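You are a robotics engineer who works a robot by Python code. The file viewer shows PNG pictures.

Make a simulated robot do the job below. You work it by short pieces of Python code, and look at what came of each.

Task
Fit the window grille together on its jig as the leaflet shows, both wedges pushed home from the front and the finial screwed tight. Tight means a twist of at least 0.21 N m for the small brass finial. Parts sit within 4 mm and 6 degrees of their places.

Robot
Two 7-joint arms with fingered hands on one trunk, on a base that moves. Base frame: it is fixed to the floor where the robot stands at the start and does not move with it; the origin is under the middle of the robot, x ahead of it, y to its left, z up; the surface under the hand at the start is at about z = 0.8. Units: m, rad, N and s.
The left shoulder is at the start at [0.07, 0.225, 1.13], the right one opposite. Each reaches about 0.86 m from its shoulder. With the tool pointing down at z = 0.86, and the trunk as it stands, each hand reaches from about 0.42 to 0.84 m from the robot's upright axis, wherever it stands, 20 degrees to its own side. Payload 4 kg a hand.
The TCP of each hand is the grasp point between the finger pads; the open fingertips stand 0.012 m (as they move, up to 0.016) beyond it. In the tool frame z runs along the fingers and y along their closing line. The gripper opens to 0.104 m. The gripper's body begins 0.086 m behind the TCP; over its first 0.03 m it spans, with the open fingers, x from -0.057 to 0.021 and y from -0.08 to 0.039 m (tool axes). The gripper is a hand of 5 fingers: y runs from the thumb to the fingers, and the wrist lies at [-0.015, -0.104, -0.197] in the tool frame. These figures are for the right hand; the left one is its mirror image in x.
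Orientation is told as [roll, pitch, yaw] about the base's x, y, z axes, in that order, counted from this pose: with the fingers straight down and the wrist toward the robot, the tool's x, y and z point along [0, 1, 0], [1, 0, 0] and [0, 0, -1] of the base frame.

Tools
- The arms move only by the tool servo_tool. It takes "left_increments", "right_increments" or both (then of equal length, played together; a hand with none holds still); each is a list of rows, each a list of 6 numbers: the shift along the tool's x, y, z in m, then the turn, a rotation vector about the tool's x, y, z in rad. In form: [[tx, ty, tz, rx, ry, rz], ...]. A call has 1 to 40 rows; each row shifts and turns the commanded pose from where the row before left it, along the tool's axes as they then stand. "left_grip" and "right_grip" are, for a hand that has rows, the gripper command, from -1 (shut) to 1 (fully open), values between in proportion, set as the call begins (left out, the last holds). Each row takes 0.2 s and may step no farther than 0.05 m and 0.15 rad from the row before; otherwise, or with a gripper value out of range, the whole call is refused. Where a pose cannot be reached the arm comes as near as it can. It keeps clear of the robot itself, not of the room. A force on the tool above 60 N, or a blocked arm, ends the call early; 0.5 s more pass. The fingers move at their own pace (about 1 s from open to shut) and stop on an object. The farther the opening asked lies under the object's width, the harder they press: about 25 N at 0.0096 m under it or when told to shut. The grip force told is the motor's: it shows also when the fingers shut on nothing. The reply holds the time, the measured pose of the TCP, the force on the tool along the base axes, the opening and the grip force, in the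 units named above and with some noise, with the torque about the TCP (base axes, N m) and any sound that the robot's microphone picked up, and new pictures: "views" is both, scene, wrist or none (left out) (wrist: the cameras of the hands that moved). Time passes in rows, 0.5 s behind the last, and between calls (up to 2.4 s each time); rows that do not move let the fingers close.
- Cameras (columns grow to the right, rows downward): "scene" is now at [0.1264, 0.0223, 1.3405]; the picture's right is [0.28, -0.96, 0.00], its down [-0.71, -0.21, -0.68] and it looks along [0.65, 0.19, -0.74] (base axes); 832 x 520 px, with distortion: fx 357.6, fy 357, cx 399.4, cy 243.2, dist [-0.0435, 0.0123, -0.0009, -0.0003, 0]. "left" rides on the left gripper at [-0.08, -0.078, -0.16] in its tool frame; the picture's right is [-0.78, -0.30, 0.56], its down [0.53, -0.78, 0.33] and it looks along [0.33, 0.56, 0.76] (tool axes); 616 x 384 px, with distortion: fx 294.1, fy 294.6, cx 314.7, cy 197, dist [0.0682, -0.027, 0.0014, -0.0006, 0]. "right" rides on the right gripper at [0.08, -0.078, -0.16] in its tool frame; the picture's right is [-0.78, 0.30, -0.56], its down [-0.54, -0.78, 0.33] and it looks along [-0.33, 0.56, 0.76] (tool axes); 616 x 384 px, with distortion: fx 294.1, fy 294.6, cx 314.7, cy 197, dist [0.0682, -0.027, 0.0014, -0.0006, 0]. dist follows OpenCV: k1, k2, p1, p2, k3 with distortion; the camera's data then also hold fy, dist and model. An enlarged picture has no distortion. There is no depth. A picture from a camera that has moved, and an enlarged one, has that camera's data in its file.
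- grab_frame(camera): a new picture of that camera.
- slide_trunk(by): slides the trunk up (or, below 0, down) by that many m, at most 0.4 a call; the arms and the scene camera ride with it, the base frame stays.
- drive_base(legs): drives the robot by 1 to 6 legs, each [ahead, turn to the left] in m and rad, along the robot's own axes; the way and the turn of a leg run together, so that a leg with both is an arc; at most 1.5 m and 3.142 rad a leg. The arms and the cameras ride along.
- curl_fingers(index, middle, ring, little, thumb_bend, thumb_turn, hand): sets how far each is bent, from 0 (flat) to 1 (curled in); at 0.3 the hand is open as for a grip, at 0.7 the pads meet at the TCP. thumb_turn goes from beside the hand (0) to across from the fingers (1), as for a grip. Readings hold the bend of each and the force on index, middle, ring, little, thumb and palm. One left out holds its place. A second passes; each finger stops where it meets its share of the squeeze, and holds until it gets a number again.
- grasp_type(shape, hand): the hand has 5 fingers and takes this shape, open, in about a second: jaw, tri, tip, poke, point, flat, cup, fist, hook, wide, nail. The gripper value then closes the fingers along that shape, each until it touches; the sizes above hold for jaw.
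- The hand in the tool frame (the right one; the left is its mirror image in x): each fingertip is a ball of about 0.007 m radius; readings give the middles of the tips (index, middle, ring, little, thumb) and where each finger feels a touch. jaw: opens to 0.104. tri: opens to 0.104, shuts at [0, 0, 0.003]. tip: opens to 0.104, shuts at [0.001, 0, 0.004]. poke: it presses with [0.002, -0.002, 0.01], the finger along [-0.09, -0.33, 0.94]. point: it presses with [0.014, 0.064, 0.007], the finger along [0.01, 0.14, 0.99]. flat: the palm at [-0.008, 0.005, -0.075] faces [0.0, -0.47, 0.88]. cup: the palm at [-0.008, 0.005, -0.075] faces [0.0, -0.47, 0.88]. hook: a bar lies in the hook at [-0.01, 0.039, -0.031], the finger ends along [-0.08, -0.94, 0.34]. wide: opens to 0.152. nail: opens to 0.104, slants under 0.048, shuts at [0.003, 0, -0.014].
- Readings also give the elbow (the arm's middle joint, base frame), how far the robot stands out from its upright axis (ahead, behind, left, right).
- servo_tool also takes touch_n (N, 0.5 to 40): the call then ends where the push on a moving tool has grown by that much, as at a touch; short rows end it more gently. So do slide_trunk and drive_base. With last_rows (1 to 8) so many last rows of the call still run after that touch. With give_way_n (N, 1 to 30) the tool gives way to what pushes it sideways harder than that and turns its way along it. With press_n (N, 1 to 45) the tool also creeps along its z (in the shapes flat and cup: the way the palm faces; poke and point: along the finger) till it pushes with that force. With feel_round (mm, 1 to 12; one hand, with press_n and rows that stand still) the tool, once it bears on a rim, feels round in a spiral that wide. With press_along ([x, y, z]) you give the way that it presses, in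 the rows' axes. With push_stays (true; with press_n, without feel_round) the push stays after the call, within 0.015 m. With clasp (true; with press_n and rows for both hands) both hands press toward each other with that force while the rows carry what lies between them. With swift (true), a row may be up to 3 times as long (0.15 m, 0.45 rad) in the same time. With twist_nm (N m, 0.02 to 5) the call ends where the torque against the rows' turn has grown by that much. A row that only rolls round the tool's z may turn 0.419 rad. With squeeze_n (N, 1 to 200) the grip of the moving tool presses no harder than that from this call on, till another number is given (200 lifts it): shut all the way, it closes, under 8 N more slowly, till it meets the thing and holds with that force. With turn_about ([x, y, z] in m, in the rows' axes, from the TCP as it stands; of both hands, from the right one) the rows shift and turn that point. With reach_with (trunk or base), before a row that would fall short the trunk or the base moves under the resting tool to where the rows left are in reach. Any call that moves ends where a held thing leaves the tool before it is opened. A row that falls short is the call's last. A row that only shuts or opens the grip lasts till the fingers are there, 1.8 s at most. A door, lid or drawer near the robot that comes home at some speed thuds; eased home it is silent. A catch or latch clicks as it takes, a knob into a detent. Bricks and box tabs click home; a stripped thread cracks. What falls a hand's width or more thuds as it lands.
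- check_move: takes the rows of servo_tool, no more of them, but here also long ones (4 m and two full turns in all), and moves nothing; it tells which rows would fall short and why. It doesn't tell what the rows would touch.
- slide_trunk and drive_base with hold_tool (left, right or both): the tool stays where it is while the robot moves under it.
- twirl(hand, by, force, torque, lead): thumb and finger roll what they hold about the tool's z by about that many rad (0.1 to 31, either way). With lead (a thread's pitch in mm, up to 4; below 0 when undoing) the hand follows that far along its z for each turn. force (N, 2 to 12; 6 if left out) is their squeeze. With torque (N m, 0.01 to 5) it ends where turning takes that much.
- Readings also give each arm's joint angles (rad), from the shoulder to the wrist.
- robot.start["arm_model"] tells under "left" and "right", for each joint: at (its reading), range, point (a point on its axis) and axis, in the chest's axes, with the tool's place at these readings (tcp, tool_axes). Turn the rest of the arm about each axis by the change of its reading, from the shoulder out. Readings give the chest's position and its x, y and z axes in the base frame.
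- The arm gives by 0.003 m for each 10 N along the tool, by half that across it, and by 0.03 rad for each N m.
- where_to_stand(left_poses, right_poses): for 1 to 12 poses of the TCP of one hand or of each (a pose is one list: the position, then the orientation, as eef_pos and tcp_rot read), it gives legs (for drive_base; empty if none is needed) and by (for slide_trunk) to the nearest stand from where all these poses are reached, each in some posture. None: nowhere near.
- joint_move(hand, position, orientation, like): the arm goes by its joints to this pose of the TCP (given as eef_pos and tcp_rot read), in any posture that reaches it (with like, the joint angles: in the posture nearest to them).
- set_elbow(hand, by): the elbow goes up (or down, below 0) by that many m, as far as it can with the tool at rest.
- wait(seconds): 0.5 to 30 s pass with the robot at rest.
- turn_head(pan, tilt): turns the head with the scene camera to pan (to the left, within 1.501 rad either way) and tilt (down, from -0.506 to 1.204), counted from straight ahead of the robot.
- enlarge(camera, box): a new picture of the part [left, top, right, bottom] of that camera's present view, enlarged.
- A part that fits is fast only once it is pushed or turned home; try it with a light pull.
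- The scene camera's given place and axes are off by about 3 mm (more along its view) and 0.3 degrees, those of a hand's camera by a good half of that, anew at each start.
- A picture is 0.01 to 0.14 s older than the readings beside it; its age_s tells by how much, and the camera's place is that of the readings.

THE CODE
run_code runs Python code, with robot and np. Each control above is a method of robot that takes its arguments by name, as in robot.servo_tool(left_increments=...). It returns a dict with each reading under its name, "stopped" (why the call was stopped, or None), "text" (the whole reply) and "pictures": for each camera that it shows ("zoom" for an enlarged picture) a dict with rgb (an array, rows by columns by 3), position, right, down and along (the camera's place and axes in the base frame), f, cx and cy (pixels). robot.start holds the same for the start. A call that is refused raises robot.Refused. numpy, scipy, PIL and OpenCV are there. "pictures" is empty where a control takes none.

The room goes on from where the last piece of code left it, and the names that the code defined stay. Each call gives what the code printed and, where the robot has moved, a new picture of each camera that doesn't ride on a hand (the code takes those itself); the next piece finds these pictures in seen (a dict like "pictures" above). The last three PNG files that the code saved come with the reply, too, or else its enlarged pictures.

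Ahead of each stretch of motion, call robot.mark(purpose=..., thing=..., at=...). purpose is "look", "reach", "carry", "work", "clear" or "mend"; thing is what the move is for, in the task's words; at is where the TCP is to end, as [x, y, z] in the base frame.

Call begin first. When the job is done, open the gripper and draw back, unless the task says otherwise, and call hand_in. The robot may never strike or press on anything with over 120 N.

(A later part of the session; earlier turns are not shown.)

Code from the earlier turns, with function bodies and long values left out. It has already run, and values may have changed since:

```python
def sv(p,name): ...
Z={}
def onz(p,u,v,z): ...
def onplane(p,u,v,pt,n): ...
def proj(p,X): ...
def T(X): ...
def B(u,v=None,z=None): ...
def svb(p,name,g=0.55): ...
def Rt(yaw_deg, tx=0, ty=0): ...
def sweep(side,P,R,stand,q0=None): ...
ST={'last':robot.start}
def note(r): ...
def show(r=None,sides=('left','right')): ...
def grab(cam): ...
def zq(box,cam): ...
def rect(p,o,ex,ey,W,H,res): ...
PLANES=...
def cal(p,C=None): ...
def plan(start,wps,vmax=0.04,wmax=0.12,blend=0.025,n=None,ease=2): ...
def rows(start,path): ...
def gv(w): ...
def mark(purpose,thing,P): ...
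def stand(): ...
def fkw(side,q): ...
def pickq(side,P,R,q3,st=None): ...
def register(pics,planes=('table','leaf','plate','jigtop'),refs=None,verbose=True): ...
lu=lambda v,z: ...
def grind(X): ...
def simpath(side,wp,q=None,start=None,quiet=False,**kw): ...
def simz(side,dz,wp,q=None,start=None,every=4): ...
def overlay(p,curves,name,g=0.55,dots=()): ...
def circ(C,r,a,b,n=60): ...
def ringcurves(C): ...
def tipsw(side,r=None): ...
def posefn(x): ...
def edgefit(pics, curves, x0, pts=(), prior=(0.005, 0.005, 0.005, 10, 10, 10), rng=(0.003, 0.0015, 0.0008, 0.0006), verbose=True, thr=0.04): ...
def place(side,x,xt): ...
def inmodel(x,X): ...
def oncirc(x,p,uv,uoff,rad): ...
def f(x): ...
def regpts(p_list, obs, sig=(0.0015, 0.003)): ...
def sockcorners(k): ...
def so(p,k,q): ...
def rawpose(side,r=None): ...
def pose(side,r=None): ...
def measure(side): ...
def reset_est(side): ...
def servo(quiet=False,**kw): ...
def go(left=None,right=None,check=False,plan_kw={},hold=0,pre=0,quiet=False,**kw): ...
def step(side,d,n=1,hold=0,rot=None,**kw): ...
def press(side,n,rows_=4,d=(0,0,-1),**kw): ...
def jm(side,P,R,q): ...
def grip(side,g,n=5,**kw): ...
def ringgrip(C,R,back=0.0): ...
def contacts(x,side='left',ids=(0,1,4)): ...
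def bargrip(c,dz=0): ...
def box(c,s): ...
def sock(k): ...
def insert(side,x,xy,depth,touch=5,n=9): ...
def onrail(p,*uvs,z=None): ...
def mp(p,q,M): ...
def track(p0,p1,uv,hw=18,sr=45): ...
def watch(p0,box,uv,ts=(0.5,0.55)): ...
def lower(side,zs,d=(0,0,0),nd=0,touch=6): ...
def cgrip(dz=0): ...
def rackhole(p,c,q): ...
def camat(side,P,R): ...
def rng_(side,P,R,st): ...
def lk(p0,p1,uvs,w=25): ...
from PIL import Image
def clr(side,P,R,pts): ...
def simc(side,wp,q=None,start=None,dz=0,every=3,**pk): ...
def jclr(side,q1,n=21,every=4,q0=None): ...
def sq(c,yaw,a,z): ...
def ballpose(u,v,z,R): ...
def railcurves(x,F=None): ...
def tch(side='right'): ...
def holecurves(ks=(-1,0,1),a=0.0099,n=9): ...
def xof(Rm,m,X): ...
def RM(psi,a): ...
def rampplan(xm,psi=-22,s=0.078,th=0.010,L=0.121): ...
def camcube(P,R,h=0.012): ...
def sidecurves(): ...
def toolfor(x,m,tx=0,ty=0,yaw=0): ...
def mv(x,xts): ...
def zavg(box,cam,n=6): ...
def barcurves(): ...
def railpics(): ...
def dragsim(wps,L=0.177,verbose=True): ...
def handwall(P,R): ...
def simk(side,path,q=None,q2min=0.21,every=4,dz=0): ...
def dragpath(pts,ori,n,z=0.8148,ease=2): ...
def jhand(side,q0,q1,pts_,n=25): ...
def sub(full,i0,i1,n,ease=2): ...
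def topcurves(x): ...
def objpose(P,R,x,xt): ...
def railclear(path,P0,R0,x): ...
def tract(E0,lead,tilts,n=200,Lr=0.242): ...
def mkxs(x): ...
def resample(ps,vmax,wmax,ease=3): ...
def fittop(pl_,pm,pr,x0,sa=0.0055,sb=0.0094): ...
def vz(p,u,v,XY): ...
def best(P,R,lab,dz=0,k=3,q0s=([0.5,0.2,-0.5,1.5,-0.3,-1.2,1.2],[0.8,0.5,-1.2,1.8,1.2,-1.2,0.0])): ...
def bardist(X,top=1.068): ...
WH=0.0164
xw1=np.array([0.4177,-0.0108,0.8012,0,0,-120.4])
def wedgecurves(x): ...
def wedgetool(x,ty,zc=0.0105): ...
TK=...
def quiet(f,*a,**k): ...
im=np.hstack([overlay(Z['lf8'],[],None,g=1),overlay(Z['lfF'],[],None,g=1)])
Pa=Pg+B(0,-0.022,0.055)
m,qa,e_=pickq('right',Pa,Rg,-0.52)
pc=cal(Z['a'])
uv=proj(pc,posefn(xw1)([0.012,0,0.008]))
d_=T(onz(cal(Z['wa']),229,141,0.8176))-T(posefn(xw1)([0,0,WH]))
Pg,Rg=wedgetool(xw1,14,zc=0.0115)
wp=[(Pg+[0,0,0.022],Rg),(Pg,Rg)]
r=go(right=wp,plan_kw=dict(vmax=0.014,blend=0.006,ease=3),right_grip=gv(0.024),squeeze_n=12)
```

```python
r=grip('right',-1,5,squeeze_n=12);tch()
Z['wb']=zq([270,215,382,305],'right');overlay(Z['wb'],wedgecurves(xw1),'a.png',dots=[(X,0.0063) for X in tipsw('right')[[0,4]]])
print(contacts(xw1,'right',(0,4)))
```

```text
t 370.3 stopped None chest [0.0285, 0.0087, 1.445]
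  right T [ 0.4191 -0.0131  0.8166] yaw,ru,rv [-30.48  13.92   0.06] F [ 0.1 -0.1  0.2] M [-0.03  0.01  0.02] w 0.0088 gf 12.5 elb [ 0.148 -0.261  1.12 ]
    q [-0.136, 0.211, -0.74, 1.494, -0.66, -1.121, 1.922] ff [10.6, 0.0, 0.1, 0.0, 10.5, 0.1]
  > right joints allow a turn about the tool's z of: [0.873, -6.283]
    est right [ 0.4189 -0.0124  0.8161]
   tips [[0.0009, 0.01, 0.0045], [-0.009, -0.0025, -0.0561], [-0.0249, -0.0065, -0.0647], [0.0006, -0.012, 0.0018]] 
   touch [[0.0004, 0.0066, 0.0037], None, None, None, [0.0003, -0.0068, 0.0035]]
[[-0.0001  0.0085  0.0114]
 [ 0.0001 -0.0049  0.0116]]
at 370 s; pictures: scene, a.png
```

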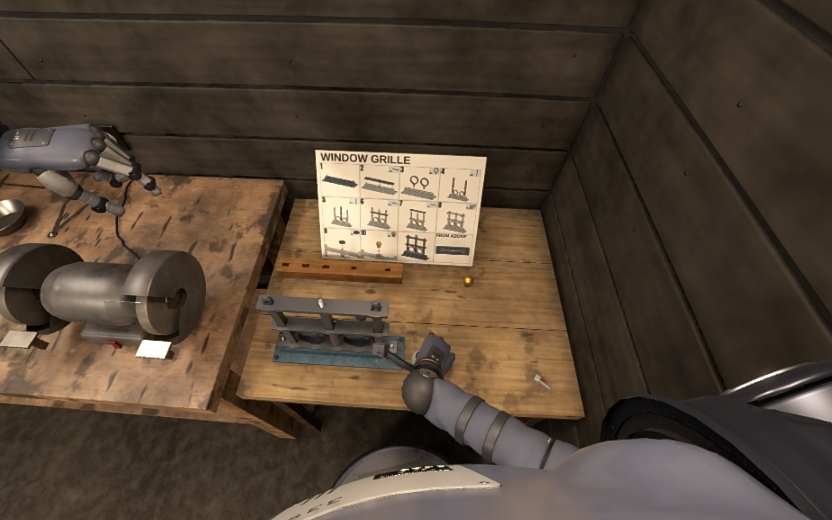

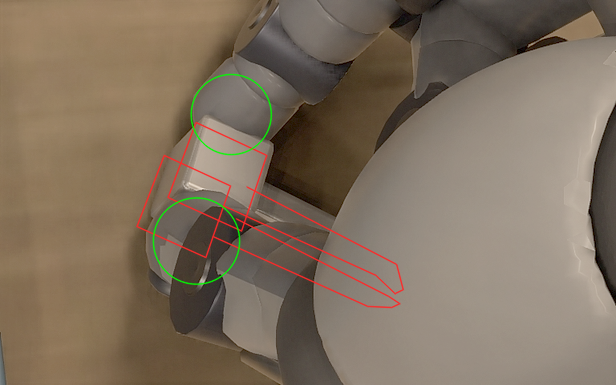

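```python
xwg=xw1.copy();xwg[:2]+=0.0016*np.array([np.cos(np.radians(-30.4)),np.sin(np.radians(-30.4))])
P0,R0_=pose('right')
WT=R0_.T@(posefn(xwg)([0.038,0,0.002])-P0);print(WT)
TK3=np.array([[0,0.018,0.012],[0,-0.02,0.012],WT,[0.015,0.04,-0.03],[-0.05,0.04,-0.05],[-0.058,0.0,-0.06],[-0.045,-0.01,-0.05],[0.022,0.045,-0.07],[0.022,-0.05,-0.06],[-0.058,0.03,-0.1],[-0.058,-0.03,-0.1]])
def jall(q0,q1,pts_=TK3,n=31):
    o=[]
    for f in np.linspace(0,1,n):
        p,R,pp=fkw('right',q0+(q1-q0)*f);o.append(list(clr('right',p,R,pp))+[min(bardist(p+R@k) for k in pts_),p[2],T(p)[0]])
    return np.min(o,0).round(3)
Pi,Ri=place('right',xwg,[0.362,0.2782,1.056,0,0,0.43]);print(T(Pi))
O=best(Pi,Ri,'ins',k=8)
for lift in [(0.40,-0.03,0.88),(0.37,-0.02,0.90),(0.37,-0.02,0.97)]:
    wp=[(P0+B(-0.002,-0.004,0.02),R0_),(B(*lift),R0_)];q1,_=quiet(simk,'right',plan((P0,R0_),wp),every=0);print(lift,_)
    for m,q,e_ in O[::max(1,len(O)//8)]:
        if m>0.3: print('   ',q.round(2),jall(q1,q))
```

```text
[-0.0388 -0.0003  0.0036]
[0.3632 0.2786 1.0709]
ins 64
    m0.00 [ 1.74 -0.18 -2.41  1.52  2.86 -0.1  -0.68] [ 0.448 -0.038  1.485]
    m0.20 [ 1.71 -0.14 -2.36  1.52  2.42 -0.12 -0.28] [ 0.454 -0.047  1.475]
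    m0.30 [ 1.64 -0.08 -2.27  1.52  1.96 -0.2   0.07] [ 0.463 -0.064  1.454]
    m0.44 [ 1.45  0.04 -2.02  1.52  1.58 -0.44  0.23] [ 0.473 -0.1    1.397]
    m0.52 [ 1.18  0.12 -1.67  1.52  1.33 -0.74  0.16] [ 0.457 -0.129  1.316]
    m0.50 [ 0.89  0.1  -1.32  1.52  1.11 -1.02  0.03] [ 0.413 -0.135  1.241]
    m0.42 [ 0.69  0.02 -1.06  1.52  0.93 -1.22 -0.11] [ 0.365 -0.123  1.196]
    m0.24 [ 0.45 -0.17 -0.74  1.52  0.67 -1.45 -0.33] [ 0.29  -0.087  1.161]
(0.4, -0.03, 0.88)  min cam,wrist,fore,wall,margin,handwall [0.025 0.058 0.093 0.001 0.629 0.268] n 4 q [-0.24  0.3  -0.73  1.8  -0.62 -1.27  1.82]

    [ 1.45  0.04 -2.02  1.52  1.58 -0.44  0.23] [ 0.046 -0.014  0.074  0.001  0.     0.88   0.298]
    [ 1.18  0.12 -1.67  1.52  1.33 -0.74  0.16] [ 0.046 -0.027  0.06   0.001  0.     0.88   0.349]
    [ 0.89  0.1  -1.32  1.52  1.11 -1.02  0.03] [ 0.043 -0.042  0.048  0.001  0.     0.88   0.364]
    [ 0.69  0.02 -1.06  1.52  0.93 -1.22 -0.11] [ 0.04  -0.042  0.043  0.001  0.     0.879  0.364]
(0.37, -0.02, 0.9)  min cam,wrist,fore,wall,margin,handwall [0.026 0.057 0.093 0.002 0.624 0.278] n 5 q [-0.29  0.28 -0.77  1.89 -0.68 -1.34  1.81]

    [ 1.45  0.04 -2.02  1.52  1.58 -0.44  0.23] [0.08  0.016 0.093 0.002 0.    0.9   0.278]
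    [ 1.18  0.12 -1.67  1.52  1.33 -0.74  0.16] [ 0.08  -0.001  0.08   0.002  0.     0.9    0.333]
    [ 0.89  0.1  -1.32  1.52  1.11 -1.02  0.03] [ 0.078 -0.022  0.068  0.002  0.     0.898  0.362]
    [ 0.69  0.02 -1.06  1.52  0.93 -1.22 -0.11] [ 0.072 -0.031  0.062  0.002  0.     0.896  0.364]
(0.37, -0.02, 0.97)  min cam,wrist,fore,wall,margin,handwall [ 0.026  0.057  0.093 -0.001  0.393  0.278] n 7 q [-0.3   0.29 -0.77  2.12 -0.66 -1.52  1.67]

    [ 1.45  0.04 -2.02  1.52  1.58 -0.44  0.23] [ 0.118  0.03   0.112 -0.001  0.     0.97   0.252]
    [ 1.18  0.12 -1.67  1.52  1.33 -0.74  0.16] [ 0.118  0.021  0.1   -0.001  0.     0.968  0.312]
    [ 0.89  0.1  -1.32  1.52  1.11 -1.02  0.03] [ 0.116  0.004  0.091 -0.001  0.     0.961  0.348]
    [ 0.69  0.02 -1.06  1.52  0.93 -1.22 -0.11] [ 0.109 -0.008  0.088 -0.001  0.     0.954  0.362]
at 370 s; pictures: none, as the robot has not moved
```

```python
wl=[(P0+B(-0.002,-0.002,0.015),R0_),(P0+B(-0.008,-0.008,0.04),R0_)];q1,_=quiet(simk,'right',plan((P0,R0_),wl),every=0);print(_)
res=[]
for u_ in (0.35,0.39):
  for v_ in (-0.04,0.0,0.04):
    for yw in (40,70,90):
        Pm,Rm=B(u_,v_,1.09),Rt(yw,0,14)
        o=sweep('right',Pm,Rm,stand(),q0=[0.1,0.2,-0.5,2.1,0.5,-1.5,0.0])
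        for m,q,e_ in o:
            if m>0.12 and -0.275<e_[1] and e_[2]<1.3 and q[1]>0.0:
                d=jall(q1,q,n=15);res.append((min(d[:5]),m,u_,v_,yw,q.round(2),d))
res.sort(key=lambda x:-x[0])
for x in res[:12]: print(round(x[0],3),round(x[1],2),*x[2:])
```

```text
min cam,wrist,fore,wall,margin,handwall [0.025 0.057 0.093 0.017 0.626 0.277] n 3 q [-0.19  0.26 -0.73  1.68 -0.63 -1.21  1.85]

0.017 0.15 0.35 0.0 70 [-0.16  0.18 -0.14  2.36  0.74 -1.71 -0.37] [0.021 0.048 0.087 0.017 0.024 0.856 0.35 ]
0.017 0.15 0.35 0.0 70 [-0.18  0.09 -0.09  2.36  0.69 -1.77 -0.45] [0.02  0.045 0.085 0.017 0.022 0.856 0.35 ]
0.016 0.12 0.35 -0.04 70 [-0.23  0.17  0.02  2.39  0.82 -1.76 -0.48] [0.016 0.065 0.089 0.017 0.051 0.856 0.35 ]
0.016 0.12 0.35 -0.04 70 [-0.22  0.08  0.06  2.39  0.78 -1.83 -0.55] [0.016 0.064 0.086 0.017 0.049 0.856 0.35 ]
0.013 0.26 0.39 0.0 70 [-0.04  0.27 -0.16  2.25  0.83 -1.66 -0.33] [0.013 0.052 0.082 0.017 0.023 0.856 0.39 ]
0.013 0.26 0.39 0.0 70 [-0.05  0.18 -0.1   2.25  0.78 -1.73 -0.4 ] [0.013 0.049 0.08  0.017 0.021 0.856 0.39 ]
0.012 0.21 0.39 0.0 70 [-0.06  0.09 -0.05  2.25  0.73 -1.8  -0.47] [0.012 0.047 0.078 0.017 0.02  0.856 0.39 ]
0.01 0.18 0.35 0.0 90 [-0.02  0.24 -0.2   2.24  0.94 -1.83 -0.56] [0.015 0.041 0.08  0.017 0.01  0.856 0.35 ]
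0.009 0.21 0.39 -0.04 70 [-0.1   0.17  0.05  2.28  0.85 -1.8  -0.5 ] [0.009 0.065 0.083 0.017 0.053 0.856 0.39 ]
0.009 0.15 0.39 0.04 40 [-0.11  0.24 -0.39  2.36  0.33 -1.48  0.24] [0.026 0.033 0.089 0.017 0.009 0.856 0.39 ]
0.009 0.15 0.39 0.04 40 [-0.11  0.24 -0.39  2.36  0.33 -1.48  0.24] [0.026 0.033 0.089 0.017 0.009 0.856 0.39 ]
0.008 0.14 0.39 -0.04 70 [-0.1   0.08  0.09  2.28  0.79 -1.87 -0.56] [0.008 0.063 0.08  0.017 0.051 0.856 0.39 ]
at 370 s; pictures: none, as the robot has not moved
```

```python
Pm,Rm=B(0.352,0.01,1.085),Rt(72,0,14)
o=[x for x in sweep('right',Pm,Rm,stand(),q0=[-0.16,0.18,-0.14,2.36,0.74,-1.71,-0.37]) if x[2][2]<1.3];m,qm,e_=min(o,key=lambda x:abs(x[1][1]-0.2));print(m,qm.round(2),e_,jall(q1,qm))
xhov=[0.374,0.0777,1.0505,0,0,0.43];Pi,Ri=place('right',xwg,xhov)
pl=plan((Pm,Rm),[(Pi,Ri)],vmax=0.02);simk('right',pl,q=qm,every=2);print(min(min(bardist(p+r_@k) for k in TK3) for p,r_ in pl))
mark('carry','wedge',place('right',xwg,[0.417,0.0777,1.046,0,0,0.43])[0])
r=go(right=wl,plan_kw=dict(vmax=0.014,blend=0.005,ease=2));tch()
d=jall(np.array(r['right_joint angles']),qm);print(d)
Z['wc']=zq([270,215,382,305],'right');svb(Z['wc'],'a.png')
```

```text
0.18903113880715106 [-0.14  0.17 -0.18  2.32  0.73 -1.7  -0.39] [ 0.1507 -0.2538  1.1199] [0.021 0.041 0.085 0.017 0.013 0.856 0.352]
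   [0.354 0.016 1.083] cam 0.229 wrist 0.101 fore 0.226 wall 0.033 m 0.22 j4 elb [ 0.16 -0.26  1.12] [-0.1   0.21 -0.22]
   [0.364 0.044 1.075] cam 0.200 wrist 0.074 fore 0.195 wall 0.046 m 0.33 j6 elb [ 0.2  -0.25  1.12] [ 0.02  0.21 -0.32]
   [0.373 0.072 1.067] cam 0.174 wrist 0.053 fore 0.166 wall 0.058 m 0.35 j6 elb [ 0.24 -0.24  1.13] [ 0.14  0.21 -0.43]
   [0.375 0.078 1.065] cam 0.169 wrist 0.050 fore 0.161 wall 0.061 m 0.36 j6 elb [ 0.24 -0.23  1.13] [ 0.17  0.21 -0.45]
 min cam,wrist,fore,wall,margin,handwall [0.169 0.05  0.161 0.033 0.216 0.323] n 6 q [ 0.17  0.21 -0.45  2.    0.87 -1.65 -0.49]
0.006500000000000172
t 371.6 stopped None chest [0.0284, 0.0087, 1.445]
  right T [ 0.4102 -0.0209  0.8575] yaw,ru,rv [-30.48  14.04   0.06] F [ 0.5 -0.2 -0.2] M [ 0.02  0.   -0.03] w 0.0088 gf 11.8 elb [ 0.134 -0.279  1.126]
    q [-0.195, 0.253, -0.723, 1.688, -0.635, -1.215, 1.838] ff [10.7, 0.0, 0.0, 0.0, 10.5, 0.1]
  > right joints allow a turn about the tool's z of: [1.047, -6.283]
    est right [ 0.4109 -0.0205  0.8567]
   tips [[0.0009, 0.01, 0.0045], [-0.0086, -0.0022, -0.0588], [-0.0255, -0.006, -0.0646], [0.0006, -0.012, 0.0018]] 
   touch [[0.0015, 0.0054, 0.0045], None, None, None, [-0.0007, -0.0065, 0.0033]]
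[0.021 0.041 0.086 0.019 0.013 0.858 0.352]
at 372 s; pictures: scene, a.png
```

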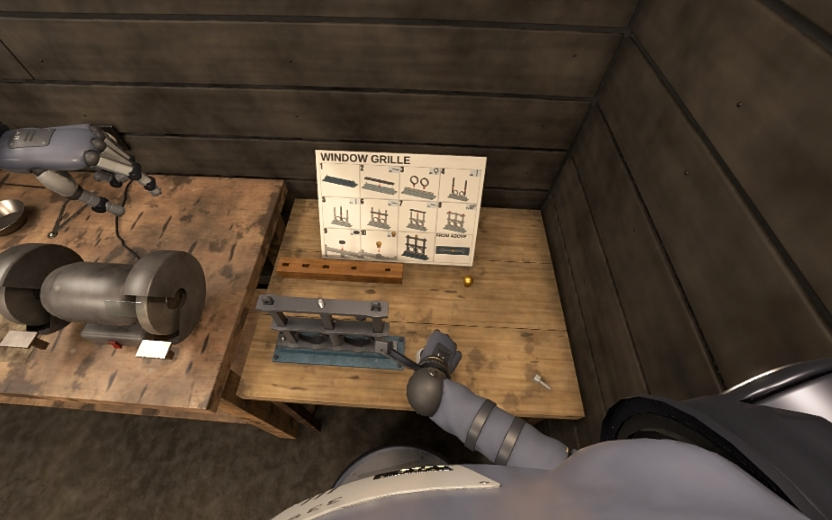

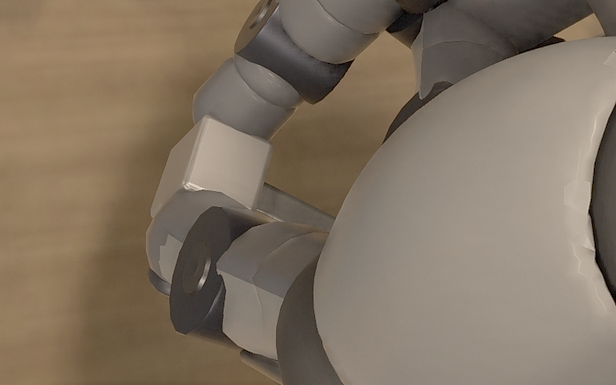

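```python
Pm,Rm=B(0.352,-0.004,1.083),Rt(70,0,14)
o=[x for x in sweep('right',Pm,Rm,stand(),q0=[-0.16,0.18,-0.14,2.36,0.74,-1.71,-0.37]) if x[2][2]<1.3];m,qm,e_=min(o,key=lambda x:abs(x[1][1]-0.19));d=jall(np.array(ST['last']['right_joint angles']),qm);print(m,qm.round(2),e_,d)
if min(d[:5])>0.015:
    r=jm('right',Pm,Rm,qm);tch()
    pl=plan(pose('right'),[(Pi,Ri)],vmax=0.02);simk('right',pl,every=0)
    r=go(right=[(Pi,Ri)],plan_kw=dict(vmax=0.016,ease=3));tch()
    Z['a']=grab('right');Z['l']=grab('left');Z['s']=grab('scene')
    overlay(Z['a'],wedgecurves(xhov),'a.png')
    c_=B(0.40,0.0777,1.053);ul=proj(cal(Z['l']),c_);us=proj(cal(Z['s']),c_);print(ul,us)
    Z['lz']=zq([ul[0]-40,ul[1]-25,ul[0]+40,ul[1]+25],'left');Z['sz']=zq([us[0]-40,us[1]-25,us[0]+40,us[1]+25],'scene')
    overlay(Z['lz'],wedgecurves(xhov),'b.png');overlay(Z['sz'],wedgecurves(xhov),'c.png')
```

```text
0.1685547303814734 [-0.18  0.19 -0.13  2.34  0.75 -1.69 -0.39] [ 0.1402 -0.2628  1.1221] [0.021 0.051 0.088 0.019 0.024 0.858 0.352]
t 374.7 stopped None chest [0.0283, 0.008, 1.4441]
  right T [ 0.3524 -0.0041  1.0843] yaw,ru,rv [70.31 14.04 -0.18] F [-0.4 -0.4  0.3] M [ 0.01  0.01 -0.02] w 0.0078 gf 11.8 elb [ 0.147 -0.275  1.123]
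    q [-0.169, 0.227, -0.155, 2.342, 0.768, -1.66, -0.367] ff [11.1, 0.0, 0.0, 0.1, 11.0, 0.0]
   tips [[0.0009, 0.01, 0.0045], [-0.0086, -0.0022, -0.0588], [-0.0258, -0.0041, -0.0642], [0.0006, -0.0118, 0.0029]] 
   touch [[0.0, 0.0058, 0.0038], None, None, None, [0.0004, -0.0069, 0.0024]]
 min cam,wrist,fore,wall,margin,handwall [0.169 0.05  0.161 0.024 0.19  0.306] n 7 q [ 0.17  0.21 -0.45  2.    0.88 -1.65 -0.48]
t 376.9 stopped None chest [0.028, 0.0083, 1.4439]
  right T [0.3746 0.078  1.0644] yaw,ru,rv [90.17 14.21  0.35] F [-0.6 -0.4 -1.1] M [ 0.    0.01 -0.01] w 0.0078 gf 12.0 elb [ 0.248 -0.241  1.13 ]
    q [0.182, 0.232, -0.475, 2.0, 0.888, -1.627, -0.461] ff [10.9, 0.0, 0.0, 0.0, 11.1, 0.1]
  > right joints allow a turn about the tool's z of: [1.571, -3.142]
    est right [0.3748 0.0783 1.0651]
   tips [[0.0009, 0.01, 0.0045], [-0.0086, -0.0022, -0.0588], [-0.0258, -0.0041, -0.0642], [0.0006, -0.0118, 0.0029]] 
   touch [[0.0008, 0.0058, 0.0044], None, None, None, [0.0002, -0.0067, 0.0037]]
[470.6598 131.818 ] [374.1124 320.7346]
at 377 s; pictures: scene, a.png, b.png, c.png
```

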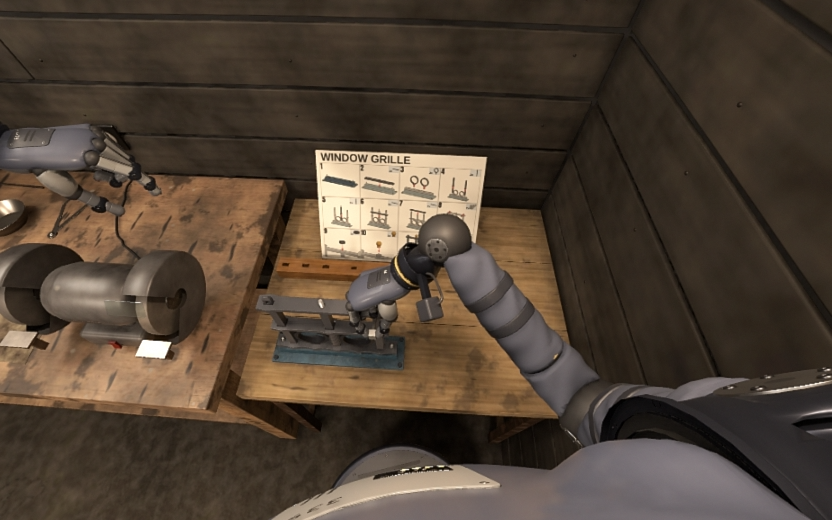

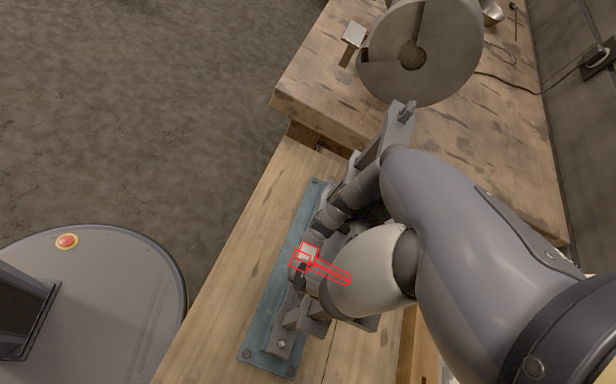

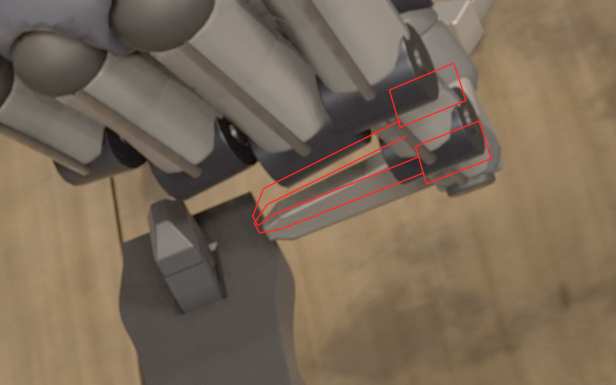

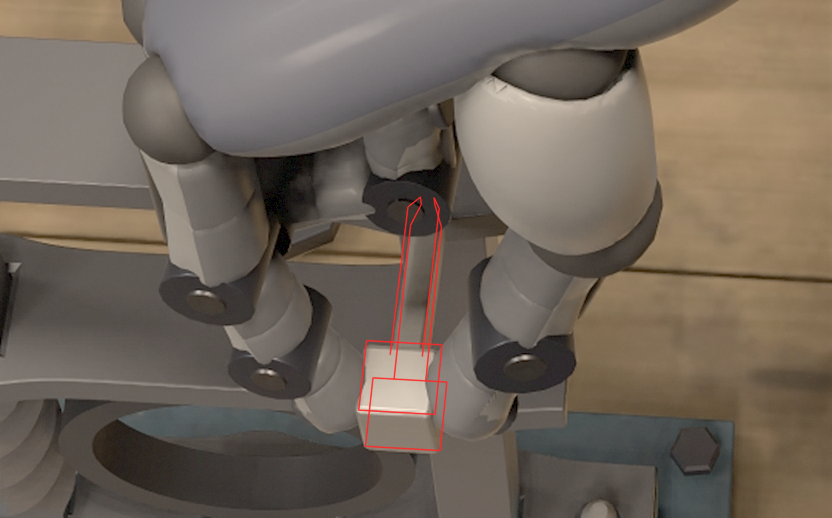

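```python
def tenoncurves(u,v):
    F=posefn([u,v,0,0,0,0.43]);o=[]
    for z,a_,b_ in[(1.046,0.004,0.00775),(1.0622,0.004,0.00775),(1.0677,0.0012,0.0047)]:
        o.append(F(np.array([[i*a_,j*b_,z] for i,j in[(1,1),(1,-1),(-1,-1),(-1,1),(1,1)]])))
    o.append(F(np.array([[-0.004,j*0.0037,z] for j,z in[(1,1.046),(1,1.057),(-1,1.057),(-1,1.046)]])))
    return o
def topoutline(x):
    F=posefn(x);s=np.linspace(-0.121,0.121,121);w=0.014+0.003*np.exp(-((np.abs(s)-0.1)/0.012)**2)
    return [F(np.vstack([np.c_[w,s,0*s],np.c_[-w,s,0*s][::-1],[[w[0],s[0],0]]]))]
xtop=[0.4275,0.1777,1.046,0,0,0.43]
Z['lz']=zq([ul[0]-32,ul[1]-20,ul[0]+32,ul[1]+20],'left');Z['sz']=zq([us[0]-70,us[1]-40,us[0]+30,us[1]+25],'scene')
overlay(Z['lz'],wedgecurves(xhov)+tenoncurves(0.4283,0.0775)+topoutline(xtop),'b.png');svb(Z['lz'],'a.png')
overlay(Z['sz'],wedgecurves(xhov)+tenoncurves(0.4283,0.0775)+topoutline(xtop)+barcurves()[3:6],'c.png')
```

```text
at 377 s; pictures: b.png, a.png, c.png
```

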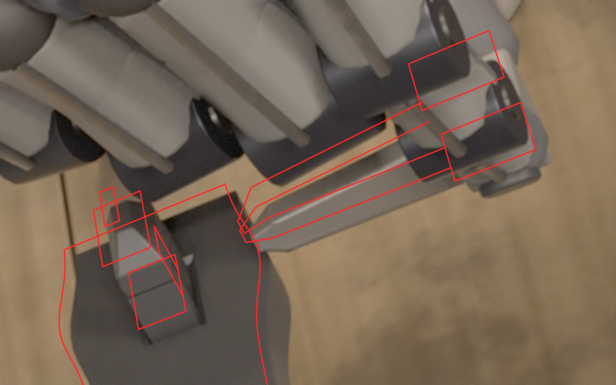

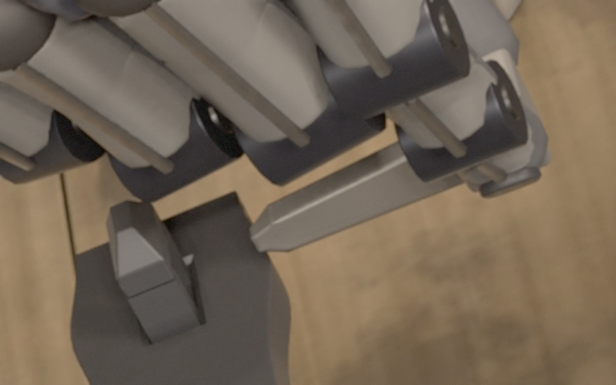

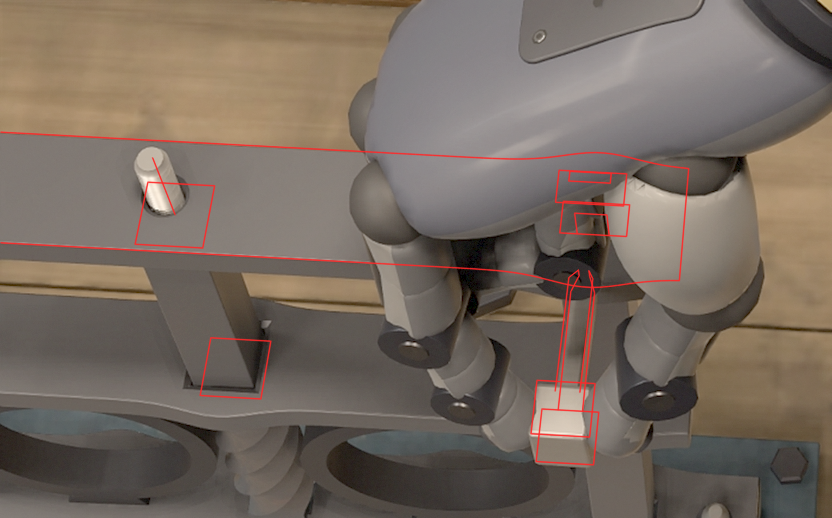

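```python
P,R=pose('right');dirU=B(np.cos(np.radians(0.43)),np.sin(np.radians(0.43)),0)
path=[(P+dirU*0.002-[0,0,0.0015],R),(P+dirU*0.005-[0,0,0.003],R)]+[(P+dirU*s-[0,0,0.0037],R) for s in (0.009,0.012,0.015,0.018,0.022,0.026,0.030,0.033,0.036,0.038,0.040,0.042,0.044)]
mark('work','wedge',path[-1][0])
r=servo(right_increments=rows((P,R),path),touch_n=4);tch();print('moved',T(pose('right')[0]-P))
def wpics():
    Z['lz']=zq([ul[0]-44,ul[1]-20,ul[0]+20,ul[1]+20],'left');Z['sz']=zq([us[0]-50,us[1]-45,us[0]+40,us[1]+12],'scene');Z['rz']=zq([265,215,393,345],'right')
    svb(Z['lz'],'a.png');svb(Z['sz'],'b.png');svb(Z['rz'],'c.png')
wpics()
```

```text
t 380.3 stopped None chest [0.0278, 0.008, 1.4439]
  right T [0.4188 0.079  1.0613] yaw,ru,rv [90.09 14.21  0.24] F [-1.1 -0.9  1. ] M [ 0.04  0.01 -0.01] w 0.0085 gf 11.8 elb [ 0.279 -0.232  1.139]
    q [0.276, 0.232, -0.445, 1.862, 0.941, -1.618, -0.525] ff [11.1, 0.0, 0.0, 0.0, 11.4, 0.0]
  > right joints allow a turn about the tool's z of: [1.571, -2.967]
    est right [0.419  0.0788 1.0615]
   tips [[0.0009, 0.01, 0.0045], [-0.0086, -0.0022, -0.0588], [-0.0258, -0.0041, -0.0642], [-0.0003, -0.0118, 0.0013]] 
   touch [[0.0007, 0.0059, 0.0047], None, None, None, [0.0004, -0.0064, 0.0032]]
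moved [ 0.0441  0.0005 -0.0035]
at 380 s; pictures: scene, a.png, b.png, c.png
```

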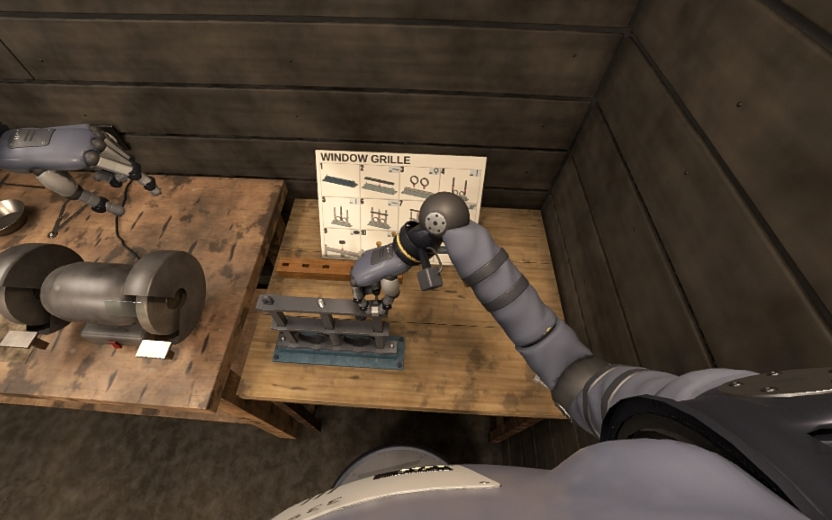

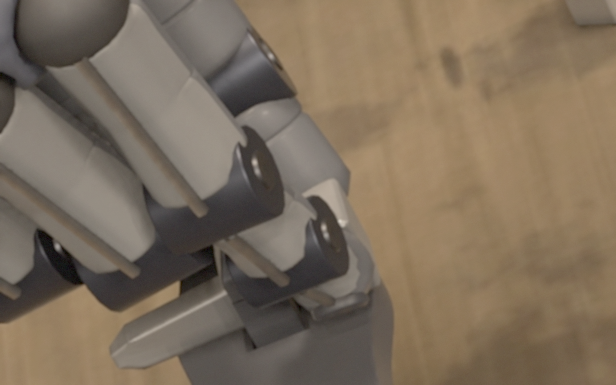

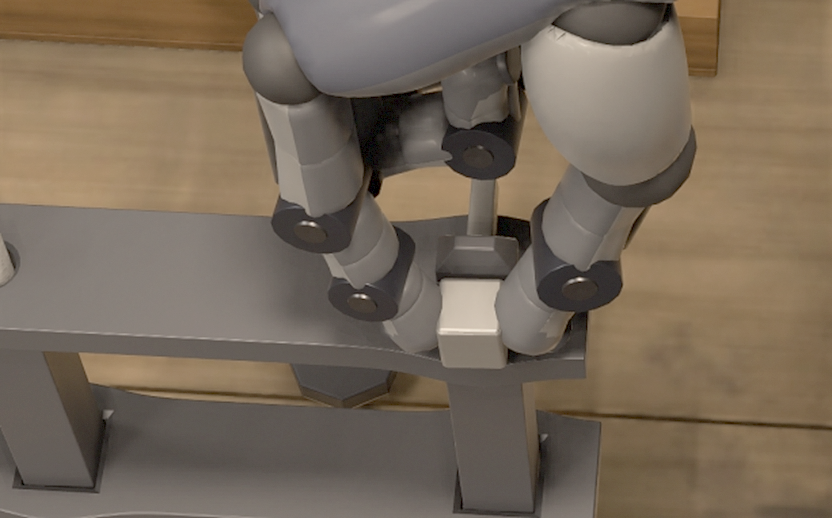

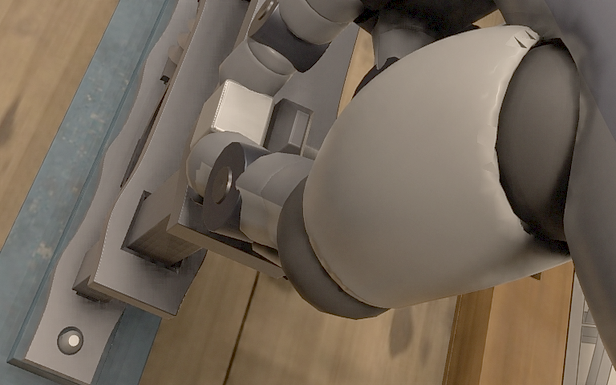

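```python
Z['g0']=zq([300,285,400,330],'scene')
r=press('right',8,6,d=(1,0.0075,0));tch();print(r['text'][-400:])
Z['g1']=zq([300,285,400,330],'scene')
Image.fromarray(np.vstack([overlay(Z['g0'],[],None),overlay(Z['g1'],[],None)])).save('a.png')
Z['rz']=zq([280,228,344,284],'right');svb(Z['rz'],'c.png')
```

```text
t 381.8 stopped None chest [0.0279, 0.0068, 1.4442]
  right T [0.4286 0.078  1.0619] yaw,ru,rv [90.09 14.15  0.24] F [-1.3 -0.2  2.9] M [0.02 0.01 0.03] w 0.0085 gf 12.1 elb [ 0.287 -0.228  1.145]
    q [0.297, 0.232, -0.44, 1.831, 0.953, -1.618, -0.541] ff [11.4, 0.0, 0.0, 0.1, 11.6, 0.1]
  > right joints allow a turn about the tool's z of: [1.745, -2.793]
    est right [0.4282 0.0782 1.0617]
   tips [[0.0009, 0.01, 0.0045], [-0.0086, -0.0022, -0.0588], [-0.0258, -0.0041, -0.0642], [-0.0003, -0.0118, 0.0013]] 
   touch [[0.0006, 0.0059, 0.004], None, None, None, [0.0005, -0.0067, 0.0014]]
-1.618, -0.541]
right_elbow: [0.3367, -0.1457, 1.1453]
right joints allow a turn about the tool's z of: [1.745, -2.793]
trunk travel left (down, up): [-0.94, 0.0]
robot x, y, heading: [0.0266, 0.007, 0.548]
stands out: [0.59, 0.27, 0.576, 0.36]
chest position: [0.0279, 0.0068, 1.4442]
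chest axes: [[0.856, 0.517, 0.0004], [-0.517, 0.856, -0.0002], [-0.0005, 0.0, 1.0]]
head pan, tilt: [-0.22, 0.948]
at 382 s; pictures: scene, a.png, c.png
```

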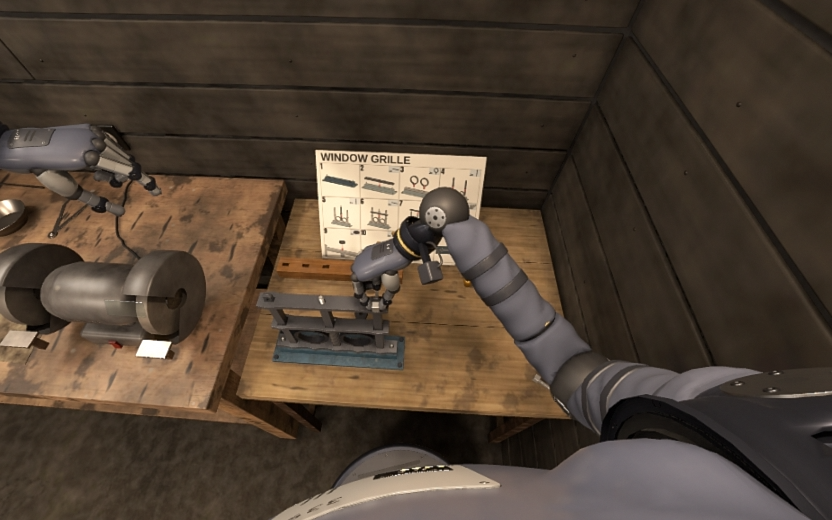

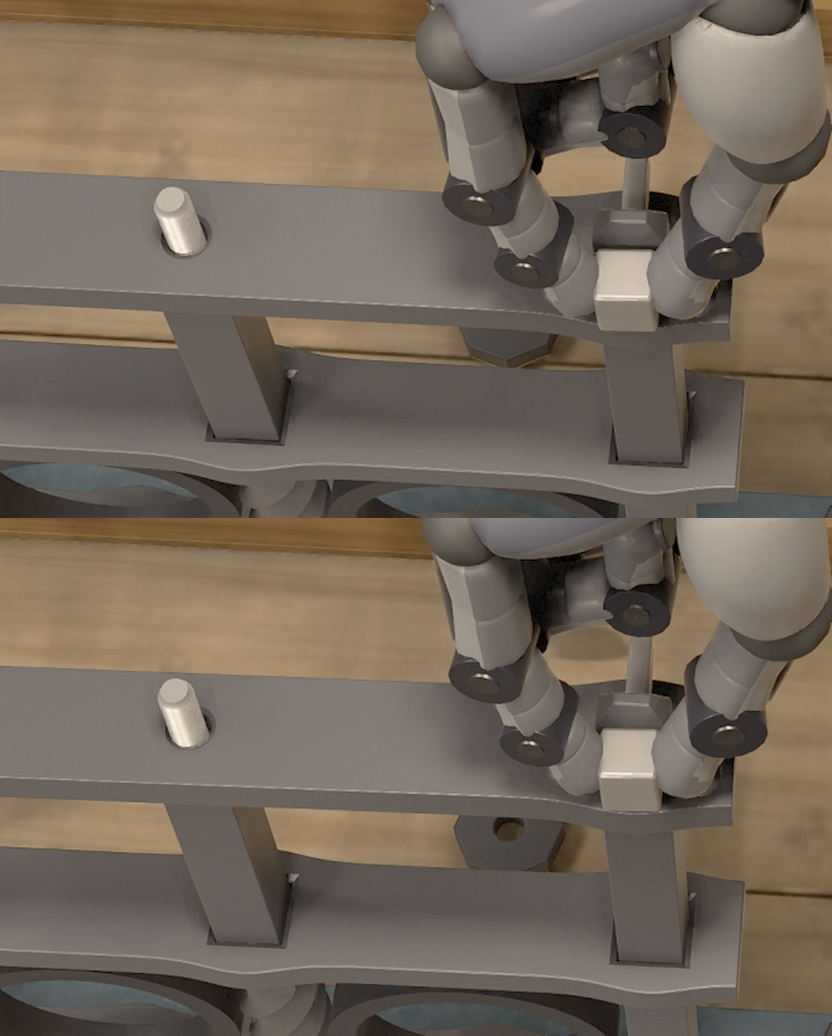

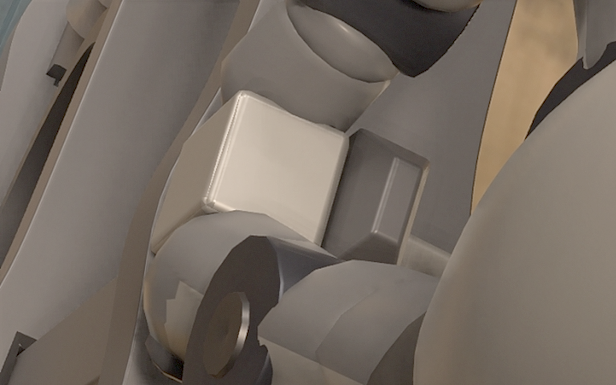

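```python
p=Z['rz']
hd=np.array([T(onz(cal(p),u,v,1.0624)) for u,v in[(239,90),(350,134),(203,205)]]);print('head top',hd.round(4))
tp=np.array([T(onz(cal(p),u,v,1.0677)) for u,v in[(396,156),(420,165),(400,240),(374,231)]]);print('tenon tip',tp.mean(0).round(4))
print('stud',T(onz(cal(Z['g0']),172,198,1.064)),T(onz(cal(Z['g1']),176,690-518,1.064)))
Z['ft']=zq([265,325,415,380],'scene');svb(Z['ft'],'a.png')
Z['ftr']=zq([235,280,345,384],'right');svb(Z['ftr'],'b.png')
Z['ftl']=zq([440,150,570,384],'left');svb(Z['ftl'],'c.png')
```

```text
head top [[0.4207 0.0838 1.0624]
 [0.4323 0.0846 1.0624]
 [0.4213 0.0718 1.0624]]
tenon tip [0.4373 0.0783 1.0677]
stud [0.4286 0.1781 1.064 ] [0.4347 0.1784 1.064 ]
at 382 s; pictures: a.png, b.png, c.png
```

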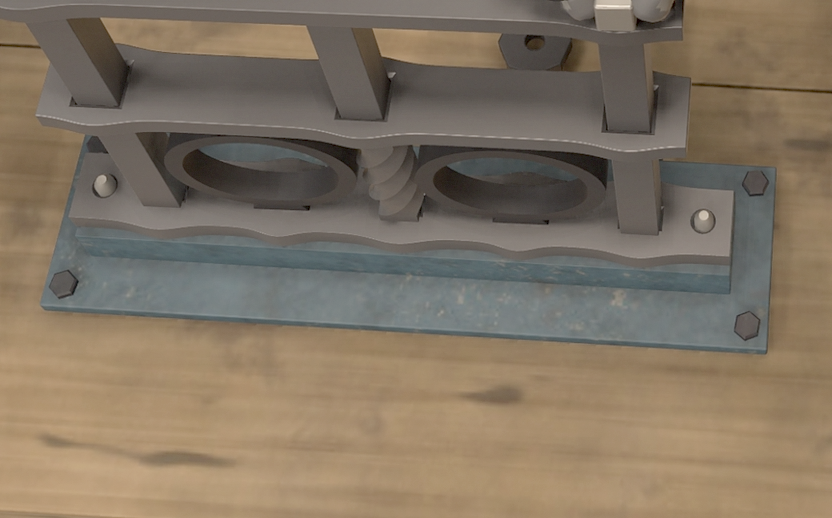

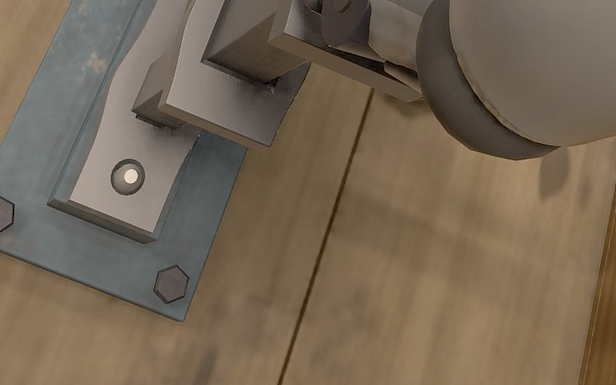

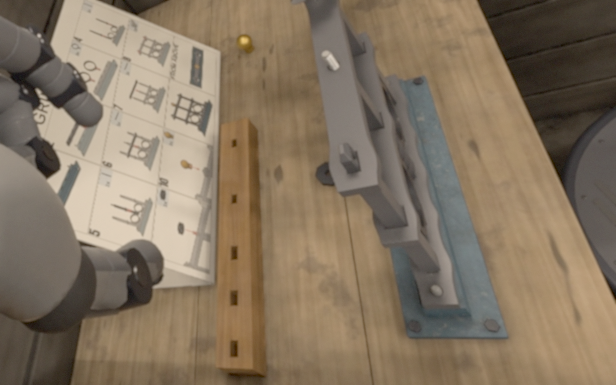

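```python
mark('work','wedge',pose('right')[0]-dirU*0.009)
r=step('right',(-0.009,0,0),n=5,hold=3);tch()
Z['rz']=zq([280,228,344,284],'right');svb(Z['rz'],'c.png')
Z['g2']=zq([300,285,400,330],'scene');svb(Z['g2'],'a.png')
o_,ex,ey=PLANES['leaf'][:3]
pc=cal(Z['lfT']);c_=onplane(pc,316,199,o_,np.cross(ex,ey));im,m_=rect(pc,c_-ex*0.06-ey*0.02,ex,ey,1200,400,0.0001);Image.fromarray((255*(im/255.)**0.55).astype(np.uint8)).save('b.png')
```

```text
t 383.5 stopped None chest [0.0284, 0.0083, 1.4445]
  right T [0.4207 0.0776 1.062 ] yaw,ru,rv [90.09 14.15  0.24] F [-0.2 -0.1  1.6] M [0.03 0.   0.  ] w 0.0085 gf 11.9 elb [ 0.278 -0.237  1.139]
    q [0.279, 0.234, -0.447, 1.859, 0.944, -1.616, -0.527] ff [11.2, 0.0, 0.1, 0.0, 11.1, 0.1]
  > right joints allow a turn about the tool's z of: [1.571, -2.967]
    est right [0.4199 0.0784 1.0617]
   tips [[0.0009, 0.01, 0.0045], [-0.0086, -0.0022, -0.0588], [-0.0258, -0.0041, -0.0642], [-0.0003, -0.0118, 0.0013]] 
   touch [[0.0004, 0.0056, 0.0036], None, None, None, [-0.0002, -0.0067, 0.0021]]
at 384 s; pictures: scene, c.png, a.png, b.png
```

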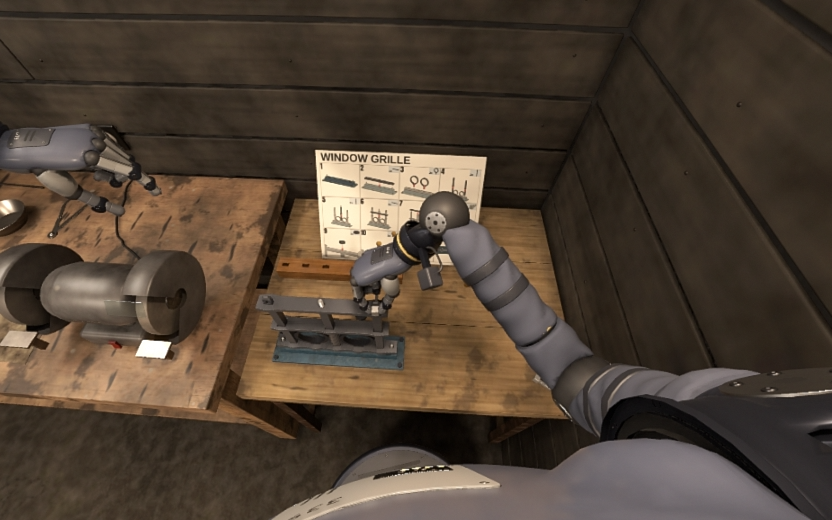

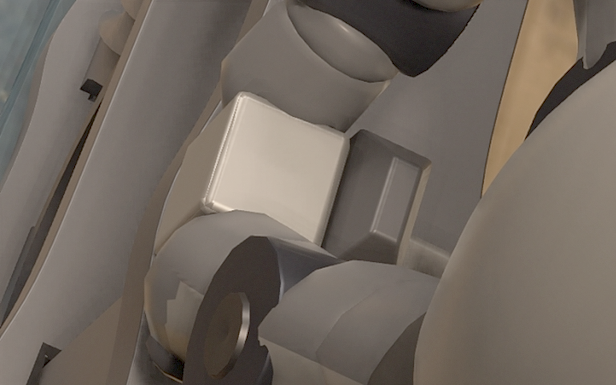

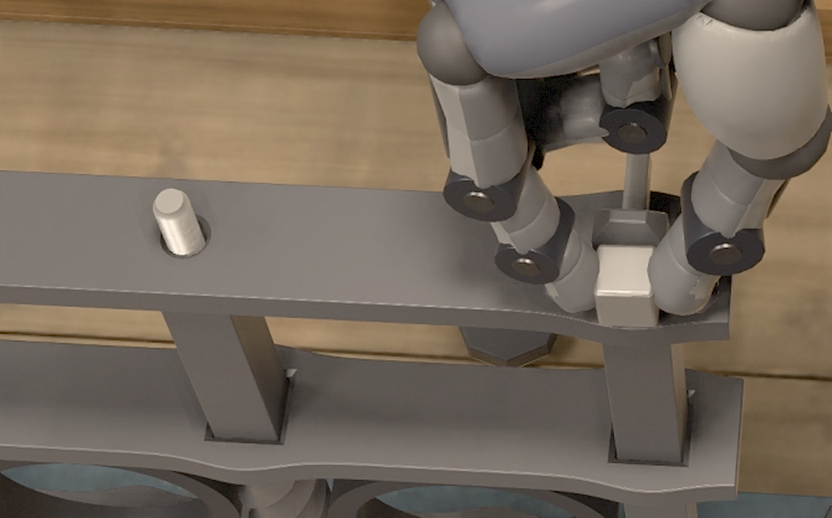

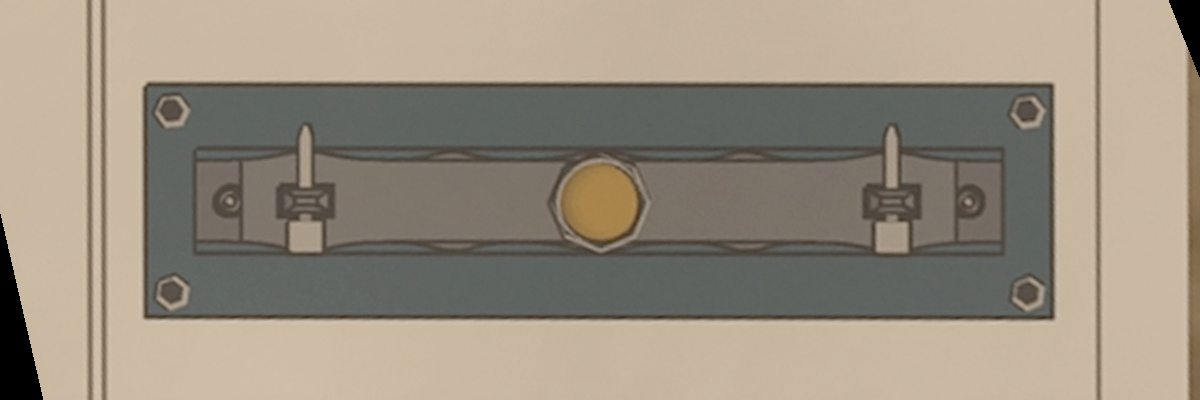

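```python
r=step('right',(-0.0035,0,0),n=3,hold=3);tch()
Z['rz2']=zq([280,228,344,284],'right');svb(Z['rz2'],'c.png')
Z['g3']=zq([300,285,400,330],'scene');svb(Z['g3'],'a.png')
```

```text
t 384.8 stopped None chest [0.0285, 0.0083, 1.4445]
  right T [0.4175 0.0783 1.0611] yaw,ru,rv [90.09 14.15  0.24] F [ 0.5 -0.7  2.5] M [ 0.    0.01 -0.01] w 0.0085 gf 11.7 elb [ 0.278 -0.233  1.137]
    q [0.272, 0.234, -0.449, 1.868, 0.941, -1.614, -0.522] ff [11.4, 0.0, 0.1, 0.0, 11.4, 0.0]
  > right joints allow a turn about the tool's z of: [1.571, -2.967]
    est right [0.4168 0.0786 1.0617]
   tips [[0.0009, 0.01, 0.0045], [-0.0086, -0.0022, -0.0588], [-0.0258, -0.0041, -0.0642], [-0.0003, -0.0118, 0.0013]] 
   touch [[0.0018, 0.0056, 0.0041], None, None, None, [0.0005, -0.0072, 0.0019]]
at 385 s; pictures: scene, c.png, a.png
```

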